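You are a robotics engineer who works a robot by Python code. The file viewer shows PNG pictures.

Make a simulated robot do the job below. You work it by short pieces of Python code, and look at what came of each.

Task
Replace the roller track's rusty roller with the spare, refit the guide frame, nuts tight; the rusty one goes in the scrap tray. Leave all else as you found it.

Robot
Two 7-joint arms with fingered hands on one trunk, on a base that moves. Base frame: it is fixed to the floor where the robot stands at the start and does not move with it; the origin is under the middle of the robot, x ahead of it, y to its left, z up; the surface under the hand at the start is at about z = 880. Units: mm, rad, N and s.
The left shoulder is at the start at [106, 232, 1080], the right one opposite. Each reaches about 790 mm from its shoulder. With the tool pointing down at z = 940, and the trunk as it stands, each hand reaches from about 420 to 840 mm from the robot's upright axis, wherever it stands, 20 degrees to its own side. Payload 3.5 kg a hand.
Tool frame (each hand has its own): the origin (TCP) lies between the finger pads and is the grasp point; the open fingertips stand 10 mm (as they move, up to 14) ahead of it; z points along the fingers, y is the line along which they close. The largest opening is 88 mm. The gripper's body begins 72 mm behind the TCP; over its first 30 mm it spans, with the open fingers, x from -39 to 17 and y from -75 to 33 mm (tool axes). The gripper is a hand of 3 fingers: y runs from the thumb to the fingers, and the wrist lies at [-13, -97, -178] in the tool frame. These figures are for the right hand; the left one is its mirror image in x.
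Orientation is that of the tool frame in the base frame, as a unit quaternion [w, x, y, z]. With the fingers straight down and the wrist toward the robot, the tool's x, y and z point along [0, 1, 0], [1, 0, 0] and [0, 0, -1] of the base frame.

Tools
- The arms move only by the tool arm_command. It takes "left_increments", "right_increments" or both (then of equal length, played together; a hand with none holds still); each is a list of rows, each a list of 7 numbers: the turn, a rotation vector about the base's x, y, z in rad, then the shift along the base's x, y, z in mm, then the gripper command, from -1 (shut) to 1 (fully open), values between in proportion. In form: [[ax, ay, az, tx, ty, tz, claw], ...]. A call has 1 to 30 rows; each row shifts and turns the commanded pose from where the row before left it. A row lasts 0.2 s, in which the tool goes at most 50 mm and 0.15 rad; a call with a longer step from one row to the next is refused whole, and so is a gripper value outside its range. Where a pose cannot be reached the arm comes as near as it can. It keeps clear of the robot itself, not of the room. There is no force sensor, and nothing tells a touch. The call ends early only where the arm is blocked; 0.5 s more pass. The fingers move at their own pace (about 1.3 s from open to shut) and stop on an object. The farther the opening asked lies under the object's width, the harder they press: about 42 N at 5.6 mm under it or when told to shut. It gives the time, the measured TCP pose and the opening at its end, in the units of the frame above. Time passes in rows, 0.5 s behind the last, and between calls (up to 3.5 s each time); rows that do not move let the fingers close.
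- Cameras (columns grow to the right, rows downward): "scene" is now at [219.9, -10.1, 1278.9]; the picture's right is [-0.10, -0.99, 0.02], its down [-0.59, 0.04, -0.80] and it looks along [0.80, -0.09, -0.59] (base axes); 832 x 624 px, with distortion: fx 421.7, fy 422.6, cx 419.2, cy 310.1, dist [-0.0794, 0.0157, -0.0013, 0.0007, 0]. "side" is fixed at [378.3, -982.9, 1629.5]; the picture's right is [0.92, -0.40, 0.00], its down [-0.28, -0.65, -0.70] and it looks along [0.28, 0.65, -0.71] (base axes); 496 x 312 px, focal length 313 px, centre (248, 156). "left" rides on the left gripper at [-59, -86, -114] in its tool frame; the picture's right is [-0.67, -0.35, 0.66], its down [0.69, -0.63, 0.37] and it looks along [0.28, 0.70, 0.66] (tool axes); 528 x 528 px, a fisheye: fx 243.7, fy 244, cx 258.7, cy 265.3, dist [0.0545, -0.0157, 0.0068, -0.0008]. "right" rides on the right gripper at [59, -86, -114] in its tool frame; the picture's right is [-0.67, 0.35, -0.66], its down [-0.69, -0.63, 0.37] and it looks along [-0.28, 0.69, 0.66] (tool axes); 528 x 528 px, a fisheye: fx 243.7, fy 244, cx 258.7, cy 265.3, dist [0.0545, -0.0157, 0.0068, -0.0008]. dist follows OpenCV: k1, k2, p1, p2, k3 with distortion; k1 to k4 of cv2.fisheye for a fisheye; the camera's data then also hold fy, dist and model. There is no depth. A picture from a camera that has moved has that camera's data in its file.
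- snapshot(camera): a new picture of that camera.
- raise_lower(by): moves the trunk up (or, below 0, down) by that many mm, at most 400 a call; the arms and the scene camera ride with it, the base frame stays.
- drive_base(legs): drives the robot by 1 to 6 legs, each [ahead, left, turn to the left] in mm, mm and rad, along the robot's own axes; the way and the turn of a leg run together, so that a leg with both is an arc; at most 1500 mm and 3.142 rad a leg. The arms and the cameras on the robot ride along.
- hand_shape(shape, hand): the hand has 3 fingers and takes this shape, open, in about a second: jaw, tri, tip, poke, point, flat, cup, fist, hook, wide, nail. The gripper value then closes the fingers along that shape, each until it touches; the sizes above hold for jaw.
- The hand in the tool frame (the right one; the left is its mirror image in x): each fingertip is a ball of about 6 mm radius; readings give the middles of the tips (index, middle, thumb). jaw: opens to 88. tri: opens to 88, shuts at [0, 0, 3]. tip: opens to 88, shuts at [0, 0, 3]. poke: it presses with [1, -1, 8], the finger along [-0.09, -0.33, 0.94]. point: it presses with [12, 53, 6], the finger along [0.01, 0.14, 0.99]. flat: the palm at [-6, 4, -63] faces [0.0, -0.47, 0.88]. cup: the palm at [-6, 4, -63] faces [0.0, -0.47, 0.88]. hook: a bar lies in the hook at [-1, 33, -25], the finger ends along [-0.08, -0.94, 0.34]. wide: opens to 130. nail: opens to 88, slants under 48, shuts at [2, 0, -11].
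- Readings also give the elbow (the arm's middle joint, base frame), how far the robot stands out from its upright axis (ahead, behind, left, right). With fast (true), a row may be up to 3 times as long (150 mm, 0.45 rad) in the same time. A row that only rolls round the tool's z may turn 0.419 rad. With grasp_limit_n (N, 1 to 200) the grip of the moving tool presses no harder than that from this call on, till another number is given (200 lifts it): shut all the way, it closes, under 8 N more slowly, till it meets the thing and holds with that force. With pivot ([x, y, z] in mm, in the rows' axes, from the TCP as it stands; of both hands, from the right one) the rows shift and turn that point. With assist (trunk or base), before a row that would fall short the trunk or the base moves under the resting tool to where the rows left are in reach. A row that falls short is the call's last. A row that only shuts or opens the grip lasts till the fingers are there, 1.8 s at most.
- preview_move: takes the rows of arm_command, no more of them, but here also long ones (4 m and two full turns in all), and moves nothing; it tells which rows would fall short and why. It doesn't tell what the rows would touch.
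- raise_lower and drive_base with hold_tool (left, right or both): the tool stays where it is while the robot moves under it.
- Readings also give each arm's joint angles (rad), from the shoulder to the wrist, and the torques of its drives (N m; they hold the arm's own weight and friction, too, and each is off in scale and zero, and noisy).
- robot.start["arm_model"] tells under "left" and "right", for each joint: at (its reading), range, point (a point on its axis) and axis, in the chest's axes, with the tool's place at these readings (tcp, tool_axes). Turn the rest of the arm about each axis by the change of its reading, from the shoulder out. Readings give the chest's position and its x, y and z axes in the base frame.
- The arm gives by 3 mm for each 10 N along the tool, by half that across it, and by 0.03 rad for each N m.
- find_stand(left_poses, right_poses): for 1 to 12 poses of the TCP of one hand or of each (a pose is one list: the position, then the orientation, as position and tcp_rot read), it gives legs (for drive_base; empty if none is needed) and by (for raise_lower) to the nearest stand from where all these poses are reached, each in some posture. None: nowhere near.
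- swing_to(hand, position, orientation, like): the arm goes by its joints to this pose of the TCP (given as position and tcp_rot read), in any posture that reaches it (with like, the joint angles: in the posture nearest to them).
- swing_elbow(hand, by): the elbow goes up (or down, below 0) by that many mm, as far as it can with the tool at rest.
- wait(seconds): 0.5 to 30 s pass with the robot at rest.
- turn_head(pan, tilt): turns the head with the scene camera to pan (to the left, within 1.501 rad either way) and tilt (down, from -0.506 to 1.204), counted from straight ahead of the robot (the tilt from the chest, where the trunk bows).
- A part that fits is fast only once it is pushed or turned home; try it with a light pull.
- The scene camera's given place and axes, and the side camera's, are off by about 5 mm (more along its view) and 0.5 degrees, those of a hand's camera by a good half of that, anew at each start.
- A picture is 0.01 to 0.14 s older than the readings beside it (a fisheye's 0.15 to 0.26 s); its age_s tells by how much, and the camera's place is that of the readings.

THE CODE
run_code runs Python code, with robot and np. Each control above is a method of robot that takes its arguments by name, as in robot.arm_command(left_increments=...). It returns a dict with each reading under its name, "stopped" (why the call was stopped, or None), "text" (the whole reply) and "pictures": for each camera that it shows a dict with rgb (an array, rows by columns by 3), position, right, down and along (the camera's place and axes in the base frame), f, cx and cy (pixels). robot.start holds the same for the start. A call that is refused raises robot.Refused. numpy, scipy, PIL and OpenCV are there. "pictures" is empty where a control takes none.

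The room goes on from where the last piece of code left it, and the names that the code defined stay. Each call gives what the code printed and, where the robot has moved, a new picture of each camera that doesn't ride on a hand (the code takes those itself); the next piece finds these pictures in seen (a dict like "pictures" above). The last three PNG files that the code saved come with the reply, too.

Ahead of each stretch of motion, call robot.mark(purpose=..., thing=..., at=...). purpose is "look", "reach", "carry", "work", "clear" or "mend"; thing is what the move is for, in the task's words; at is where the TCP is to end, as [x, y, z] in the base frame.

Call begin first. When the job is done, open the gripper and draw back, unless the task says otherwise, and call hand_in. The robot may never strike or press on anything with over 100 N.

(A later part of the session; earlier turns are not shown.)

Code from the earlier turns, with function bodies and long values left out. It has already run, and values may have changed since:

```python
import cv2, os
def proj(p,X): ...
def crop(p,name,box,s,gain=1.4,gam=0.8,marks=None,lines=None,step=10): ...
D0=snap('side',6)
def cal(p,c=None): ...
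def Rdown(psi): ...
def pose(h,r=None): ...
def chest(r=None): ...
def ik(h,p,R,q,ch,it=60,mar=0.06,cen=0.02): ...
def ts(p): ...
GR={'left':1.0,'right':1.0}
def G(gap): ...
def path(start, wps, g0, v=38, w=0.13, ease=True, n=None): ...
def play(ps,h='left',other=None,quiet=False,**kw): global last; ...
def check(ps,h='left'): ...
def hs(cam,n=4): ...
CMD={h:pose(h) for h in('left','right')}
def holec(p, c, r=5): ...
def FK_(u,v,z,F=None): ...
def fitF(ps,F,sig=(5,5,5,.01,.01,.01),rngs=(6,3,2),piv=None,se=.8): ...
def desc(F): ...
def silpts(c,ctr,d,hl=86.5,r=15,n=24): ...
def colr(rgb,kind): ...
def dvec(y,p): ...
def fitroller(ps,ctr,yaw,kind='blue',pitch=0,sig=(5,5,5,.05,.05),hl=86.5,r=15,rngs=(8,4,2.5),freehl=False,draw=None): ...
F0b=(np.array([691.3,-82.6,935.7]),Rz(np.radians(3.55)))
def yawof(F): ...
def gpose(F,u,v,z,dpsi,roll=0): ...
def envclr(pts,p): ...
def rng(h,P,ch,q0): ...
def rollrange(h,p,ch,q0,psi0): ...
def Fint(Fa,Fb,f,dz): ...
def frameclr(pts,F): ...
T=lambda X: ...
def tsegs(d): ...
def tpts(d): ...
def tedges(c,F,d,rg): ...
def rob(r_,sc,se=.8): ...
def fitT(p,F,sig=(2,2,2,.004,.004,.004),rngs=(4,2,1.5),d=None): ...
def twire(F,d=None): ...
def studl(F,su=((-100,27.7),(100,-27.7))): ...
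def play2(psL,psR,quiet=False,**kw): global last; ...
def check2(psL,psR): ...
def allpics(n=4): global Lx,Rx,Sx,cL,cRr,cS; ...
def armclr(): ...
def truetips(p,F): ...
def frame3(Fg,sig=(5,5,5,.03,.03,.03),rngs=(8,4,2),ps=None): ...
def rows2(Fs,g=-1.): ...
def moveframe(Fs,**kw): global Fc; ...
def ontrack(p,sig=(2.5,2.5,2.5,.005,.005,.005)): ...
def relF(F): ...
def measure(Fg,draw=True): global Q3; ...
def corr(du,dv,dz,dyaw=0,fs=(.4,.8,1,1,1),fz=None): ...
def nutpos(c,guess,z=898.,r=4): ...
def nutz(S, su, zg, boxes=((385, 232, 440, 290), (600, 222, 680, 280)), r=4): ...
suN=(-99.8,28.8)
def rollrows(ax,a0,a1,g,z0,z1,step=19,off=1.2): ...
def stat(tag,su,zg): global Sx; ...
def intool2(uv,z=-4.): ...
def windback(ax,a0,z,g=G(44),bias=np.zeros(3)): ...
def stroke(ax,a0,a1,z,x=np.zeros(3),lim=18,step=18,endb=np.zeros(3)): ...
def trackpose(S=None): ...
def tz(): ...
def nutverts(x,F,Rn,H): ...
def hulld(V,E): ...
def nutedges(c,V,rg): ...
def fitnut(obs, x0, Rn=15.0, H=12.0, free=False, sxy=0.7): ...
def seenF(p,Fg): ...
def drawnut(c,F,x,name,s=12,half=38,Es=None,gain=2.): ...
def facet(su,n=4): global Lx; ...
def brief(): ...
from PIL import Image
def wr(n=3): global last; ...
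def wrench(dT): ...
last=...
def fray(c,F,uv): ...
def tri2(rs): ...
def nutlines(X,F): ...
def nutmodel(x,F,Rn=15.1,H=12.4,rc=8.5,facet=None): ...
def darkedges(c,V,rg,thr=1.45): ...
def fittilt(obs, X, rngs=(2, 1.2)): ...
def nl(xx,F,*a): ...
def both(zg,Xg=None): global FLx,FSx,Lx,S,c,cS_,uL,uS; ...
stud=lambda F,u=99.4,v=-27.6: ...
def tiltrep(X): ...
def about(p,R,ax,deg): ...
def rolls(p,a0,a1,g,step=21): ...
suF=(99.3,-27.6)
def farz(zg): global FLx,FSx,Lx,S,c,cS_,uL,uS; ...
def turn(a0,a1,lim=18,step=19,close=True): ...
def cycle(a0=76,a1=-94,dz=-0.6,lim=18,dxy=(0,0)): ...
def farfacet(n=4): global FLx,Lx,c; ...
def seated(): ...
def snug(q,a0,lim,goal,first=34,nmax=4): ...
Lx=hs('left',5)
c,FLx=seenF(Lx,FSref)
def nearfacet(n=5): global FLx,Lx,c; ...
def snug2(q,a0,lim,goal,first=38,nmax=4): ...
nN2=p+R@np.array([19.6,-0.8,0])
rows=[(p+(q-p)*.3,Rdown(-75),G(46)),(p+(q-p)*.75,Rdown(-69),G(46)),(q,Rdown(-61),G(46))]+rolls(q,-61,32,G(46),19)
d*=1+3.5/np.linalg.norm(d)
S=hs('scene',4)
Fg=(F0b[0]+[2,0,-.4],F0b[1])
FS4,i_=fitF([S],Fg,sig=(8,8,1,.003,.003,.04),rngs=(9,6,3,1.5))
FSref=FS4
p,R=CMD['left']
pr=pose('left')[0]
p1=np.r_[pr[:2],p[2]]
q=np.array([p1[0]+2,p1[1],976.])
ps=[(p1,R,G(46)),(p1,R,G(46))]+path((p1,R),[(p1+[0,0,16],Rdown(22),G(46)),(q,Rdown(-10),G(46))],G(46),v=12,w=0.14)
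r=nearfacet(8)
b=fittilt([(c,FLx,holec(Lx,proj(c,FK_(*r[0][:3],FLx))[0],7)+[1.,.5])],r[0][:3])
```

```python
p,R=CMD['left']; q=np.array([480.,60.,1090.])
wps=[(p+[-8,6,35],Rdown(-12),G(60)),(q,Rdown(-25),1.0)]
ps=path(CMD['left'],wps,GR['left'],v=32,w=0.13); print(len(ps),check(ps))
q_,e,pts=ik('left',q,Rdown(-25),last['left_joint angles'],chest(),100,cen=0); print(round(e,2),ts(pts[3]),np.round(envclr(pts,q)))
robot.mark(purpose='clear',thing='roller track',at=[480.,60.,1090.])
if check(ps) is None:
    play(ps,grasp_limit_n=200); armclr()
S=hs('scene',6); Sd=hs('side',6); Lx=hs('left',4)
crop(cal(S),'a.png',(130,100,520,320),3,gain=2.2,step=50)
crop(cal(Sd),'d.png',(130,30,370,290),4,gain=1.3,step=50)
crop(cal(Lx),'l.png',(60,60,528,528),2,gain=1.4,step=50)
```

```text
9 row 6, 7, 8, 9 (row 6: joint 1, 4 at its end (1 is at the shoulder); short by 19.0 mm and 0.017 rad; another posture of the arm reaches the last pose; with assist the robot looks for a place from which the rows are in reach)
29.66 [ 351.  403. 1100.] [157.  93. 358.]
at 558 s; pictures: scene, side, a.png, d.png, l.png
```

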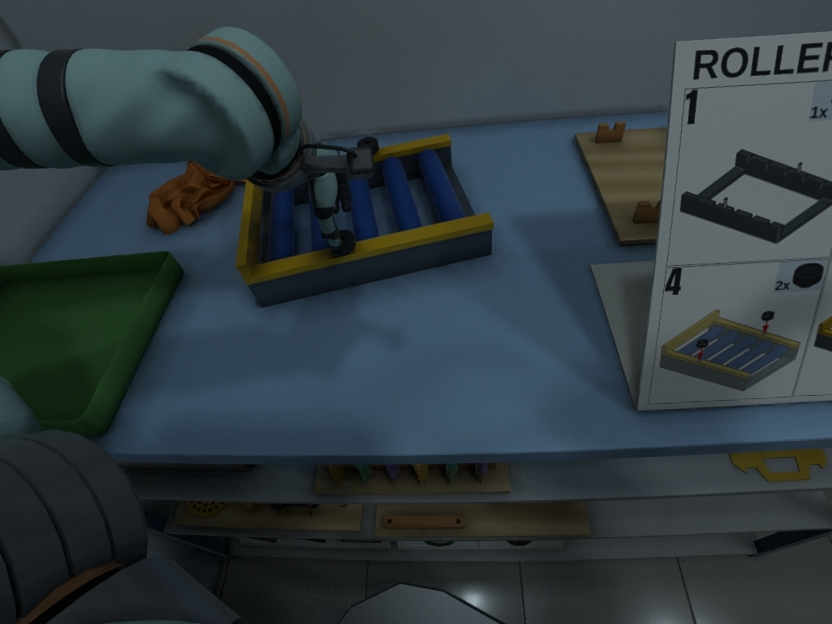

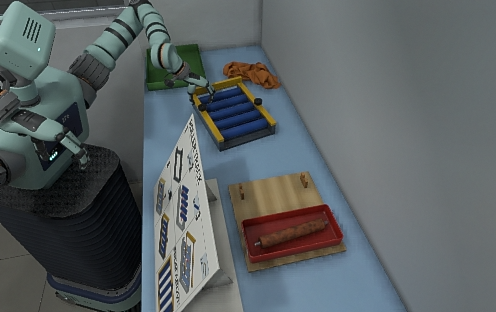

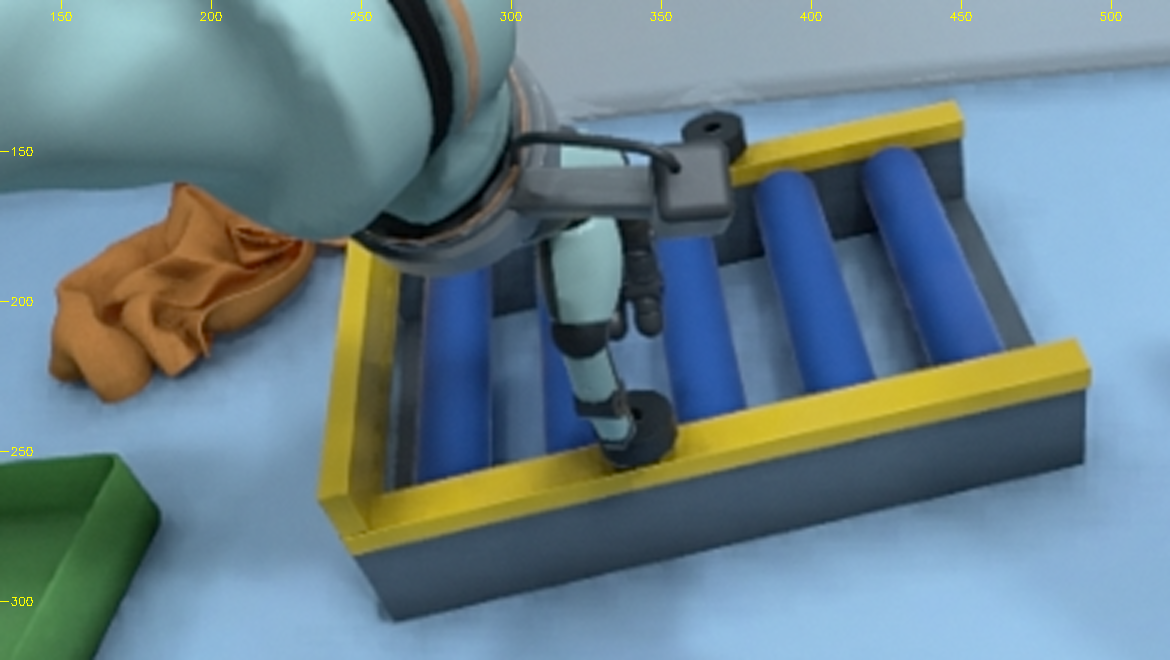

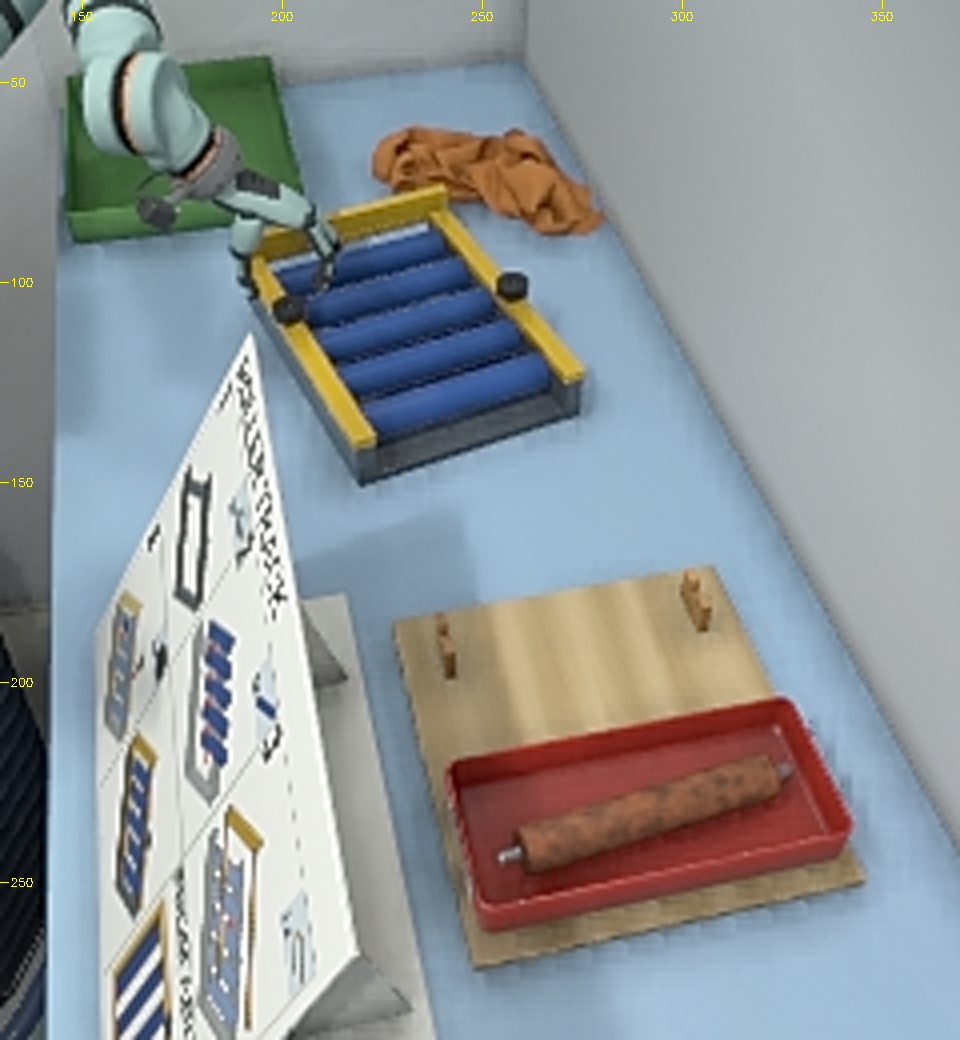

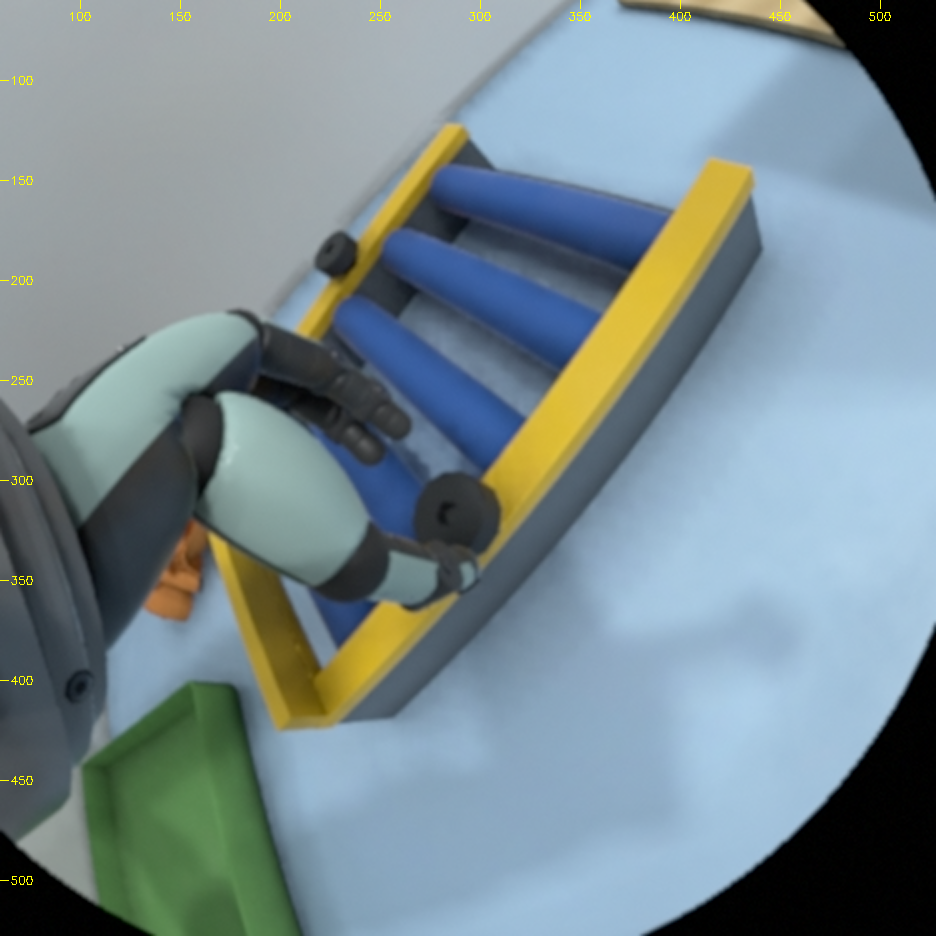

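```python
p,R=CMD['left']; done=False
for q,a in [((520,10,1110),-45),((530,-10,1110),-40),((545,-30,1110),-35),((560,-50,1110),-25)]:
    q=np.array(q,float); ps=path(CMD['left'],[(p+[-5,3,35],Rdown(-14),G(60)),(q,Rdown(a),1.0)],GR['left'],v=32,w=0.13); ck=check(ps)
    q_,e,pts=ik('left',q,Rdown(a),last['left_joint angles'],chest(),100,cen=0); print(q,a,ck,round(e,2),ts(pts[3]),np.round(envclr(pts,q)))
    if ck is None and e<2 and min(envclr(pts,q))>60:
        robot.mark(purpose='clear',thing='roller track',at=[float(v) for v in q]); play(ps); armclr(); break
S=hs('scene',6); Sd=hs('side',6)
crop(cal(S),'a.png',(130,100,520,320),3,gain=2.2,step=50)
D0_=D0['rgb'].astype(np.float32); both_=np.concatenate([D0_[30:290,130:370],Sd['rgb'][30:290,130:370]],1)
Image.fromarray(np.clip(cv2.resize(both_,None,fx=2.8,fy=2.8,interpolation=cv2.INTER_CUBIC)*1.25,0,255).astype('uint8')).save('d.png')
FS4,i_=fitF([S],FSref,sig=(4,4,2,.01,.01,.02),rngs=(5,3,1.5)); print(FS4[0],yawof(FS4),FS4[1][:,2],i_['n'],i_['med'])
for su in(suN,suF):
    cS_=cal(S); uS=holec(S,proj(cS_,FK_(*su,18,FS4))[0],3); o,d=fray(cS_,FS4,uS); print('nut top',o+d*(su[0]-o[0])/d[0])
```

```text
[ 520.   10. 1110.] -45 None 0.0 [ 361.  397. 1132.] [163. 125. 313.]
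t 559.9 left p [ 521.2    9.1 1110.6] psi -45.0 dp [ 1.2 -0.9  0.6] dr [0.   0.   0.03] gap 85.6 stop None
   tips [[-5.4, 48.7, 2.2], [9.3, 48.6, 2.8], [0.0, -50.1, 1.2]] q [2.632, 2.164, -1.595, 2.339, 2.456, -1.881, 1.216] elb [417.0, 328.0, 1137.8] tq [2.51, -5.47, 4.34, -4.29, -0.22, 0.24, 0.08] chest [73.0, -70.1, 1071.2]
left elbow [ 354.  400. 1139.] wall,bench,card [160. 132. 316.]
right elbow [   6. -545. 1247.] wall,bench,card [845. 354. 212.]
[695.14 -84.23 934.86] 2.647096089364717 [-0. -0.  1.] [252] 0.12279987249022911
nut top [-99.8   28.17  18.68]
nut top [ 99.3  -27.72  18.51]
at 560 s; pictures: scene, side, a.png, d.png
```

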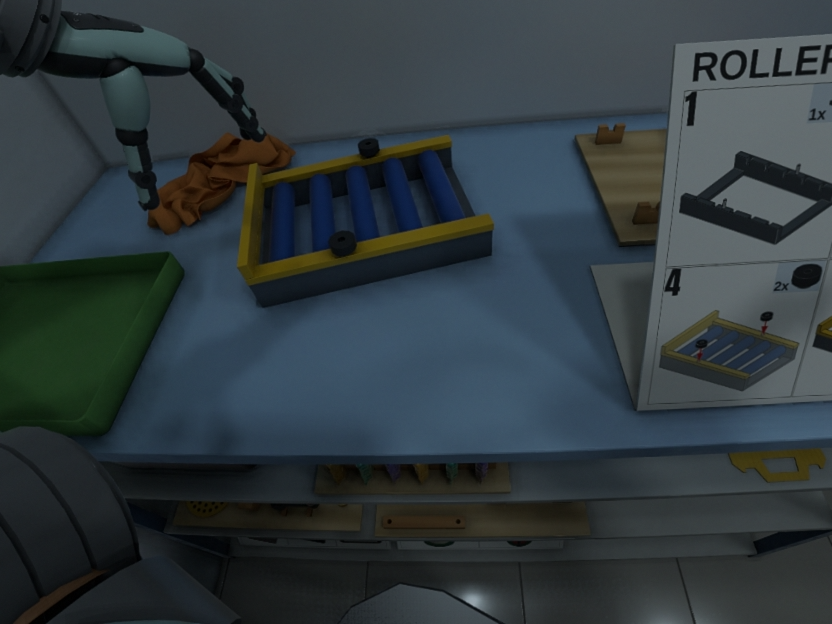

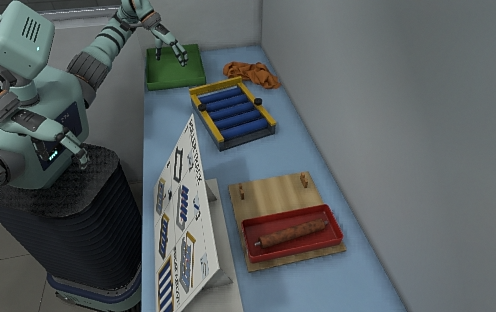

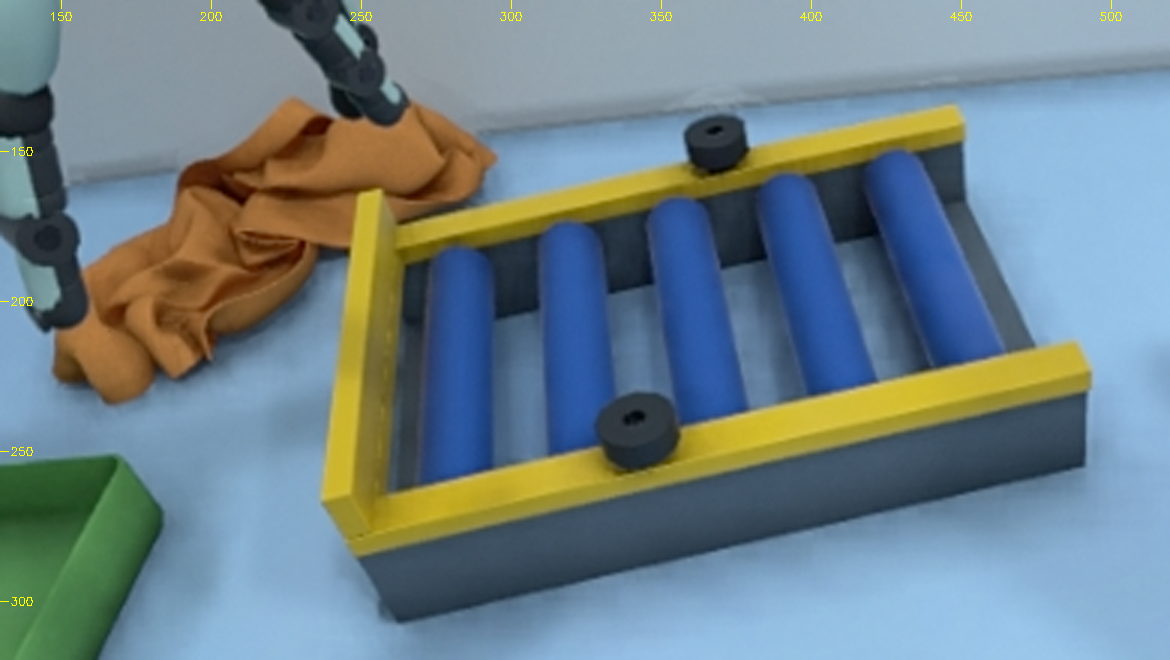

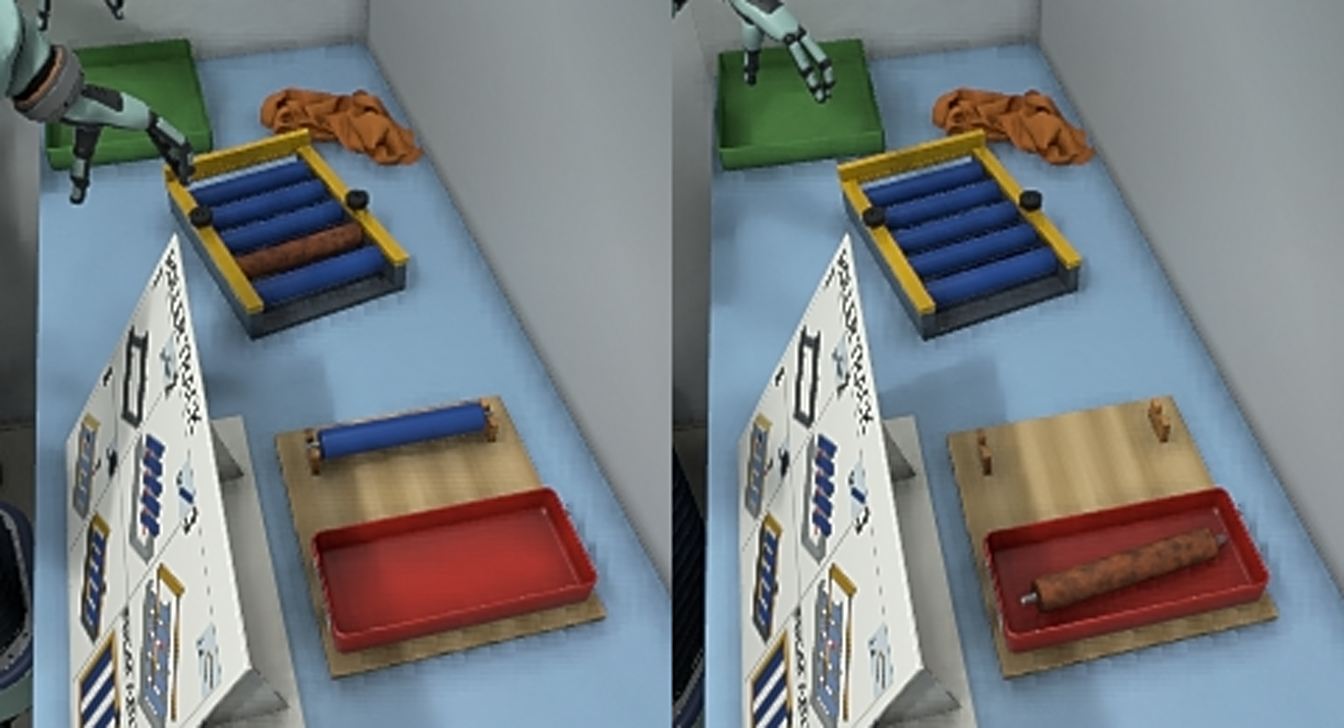

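Request:
hand_in()

```text
Handed in.
```

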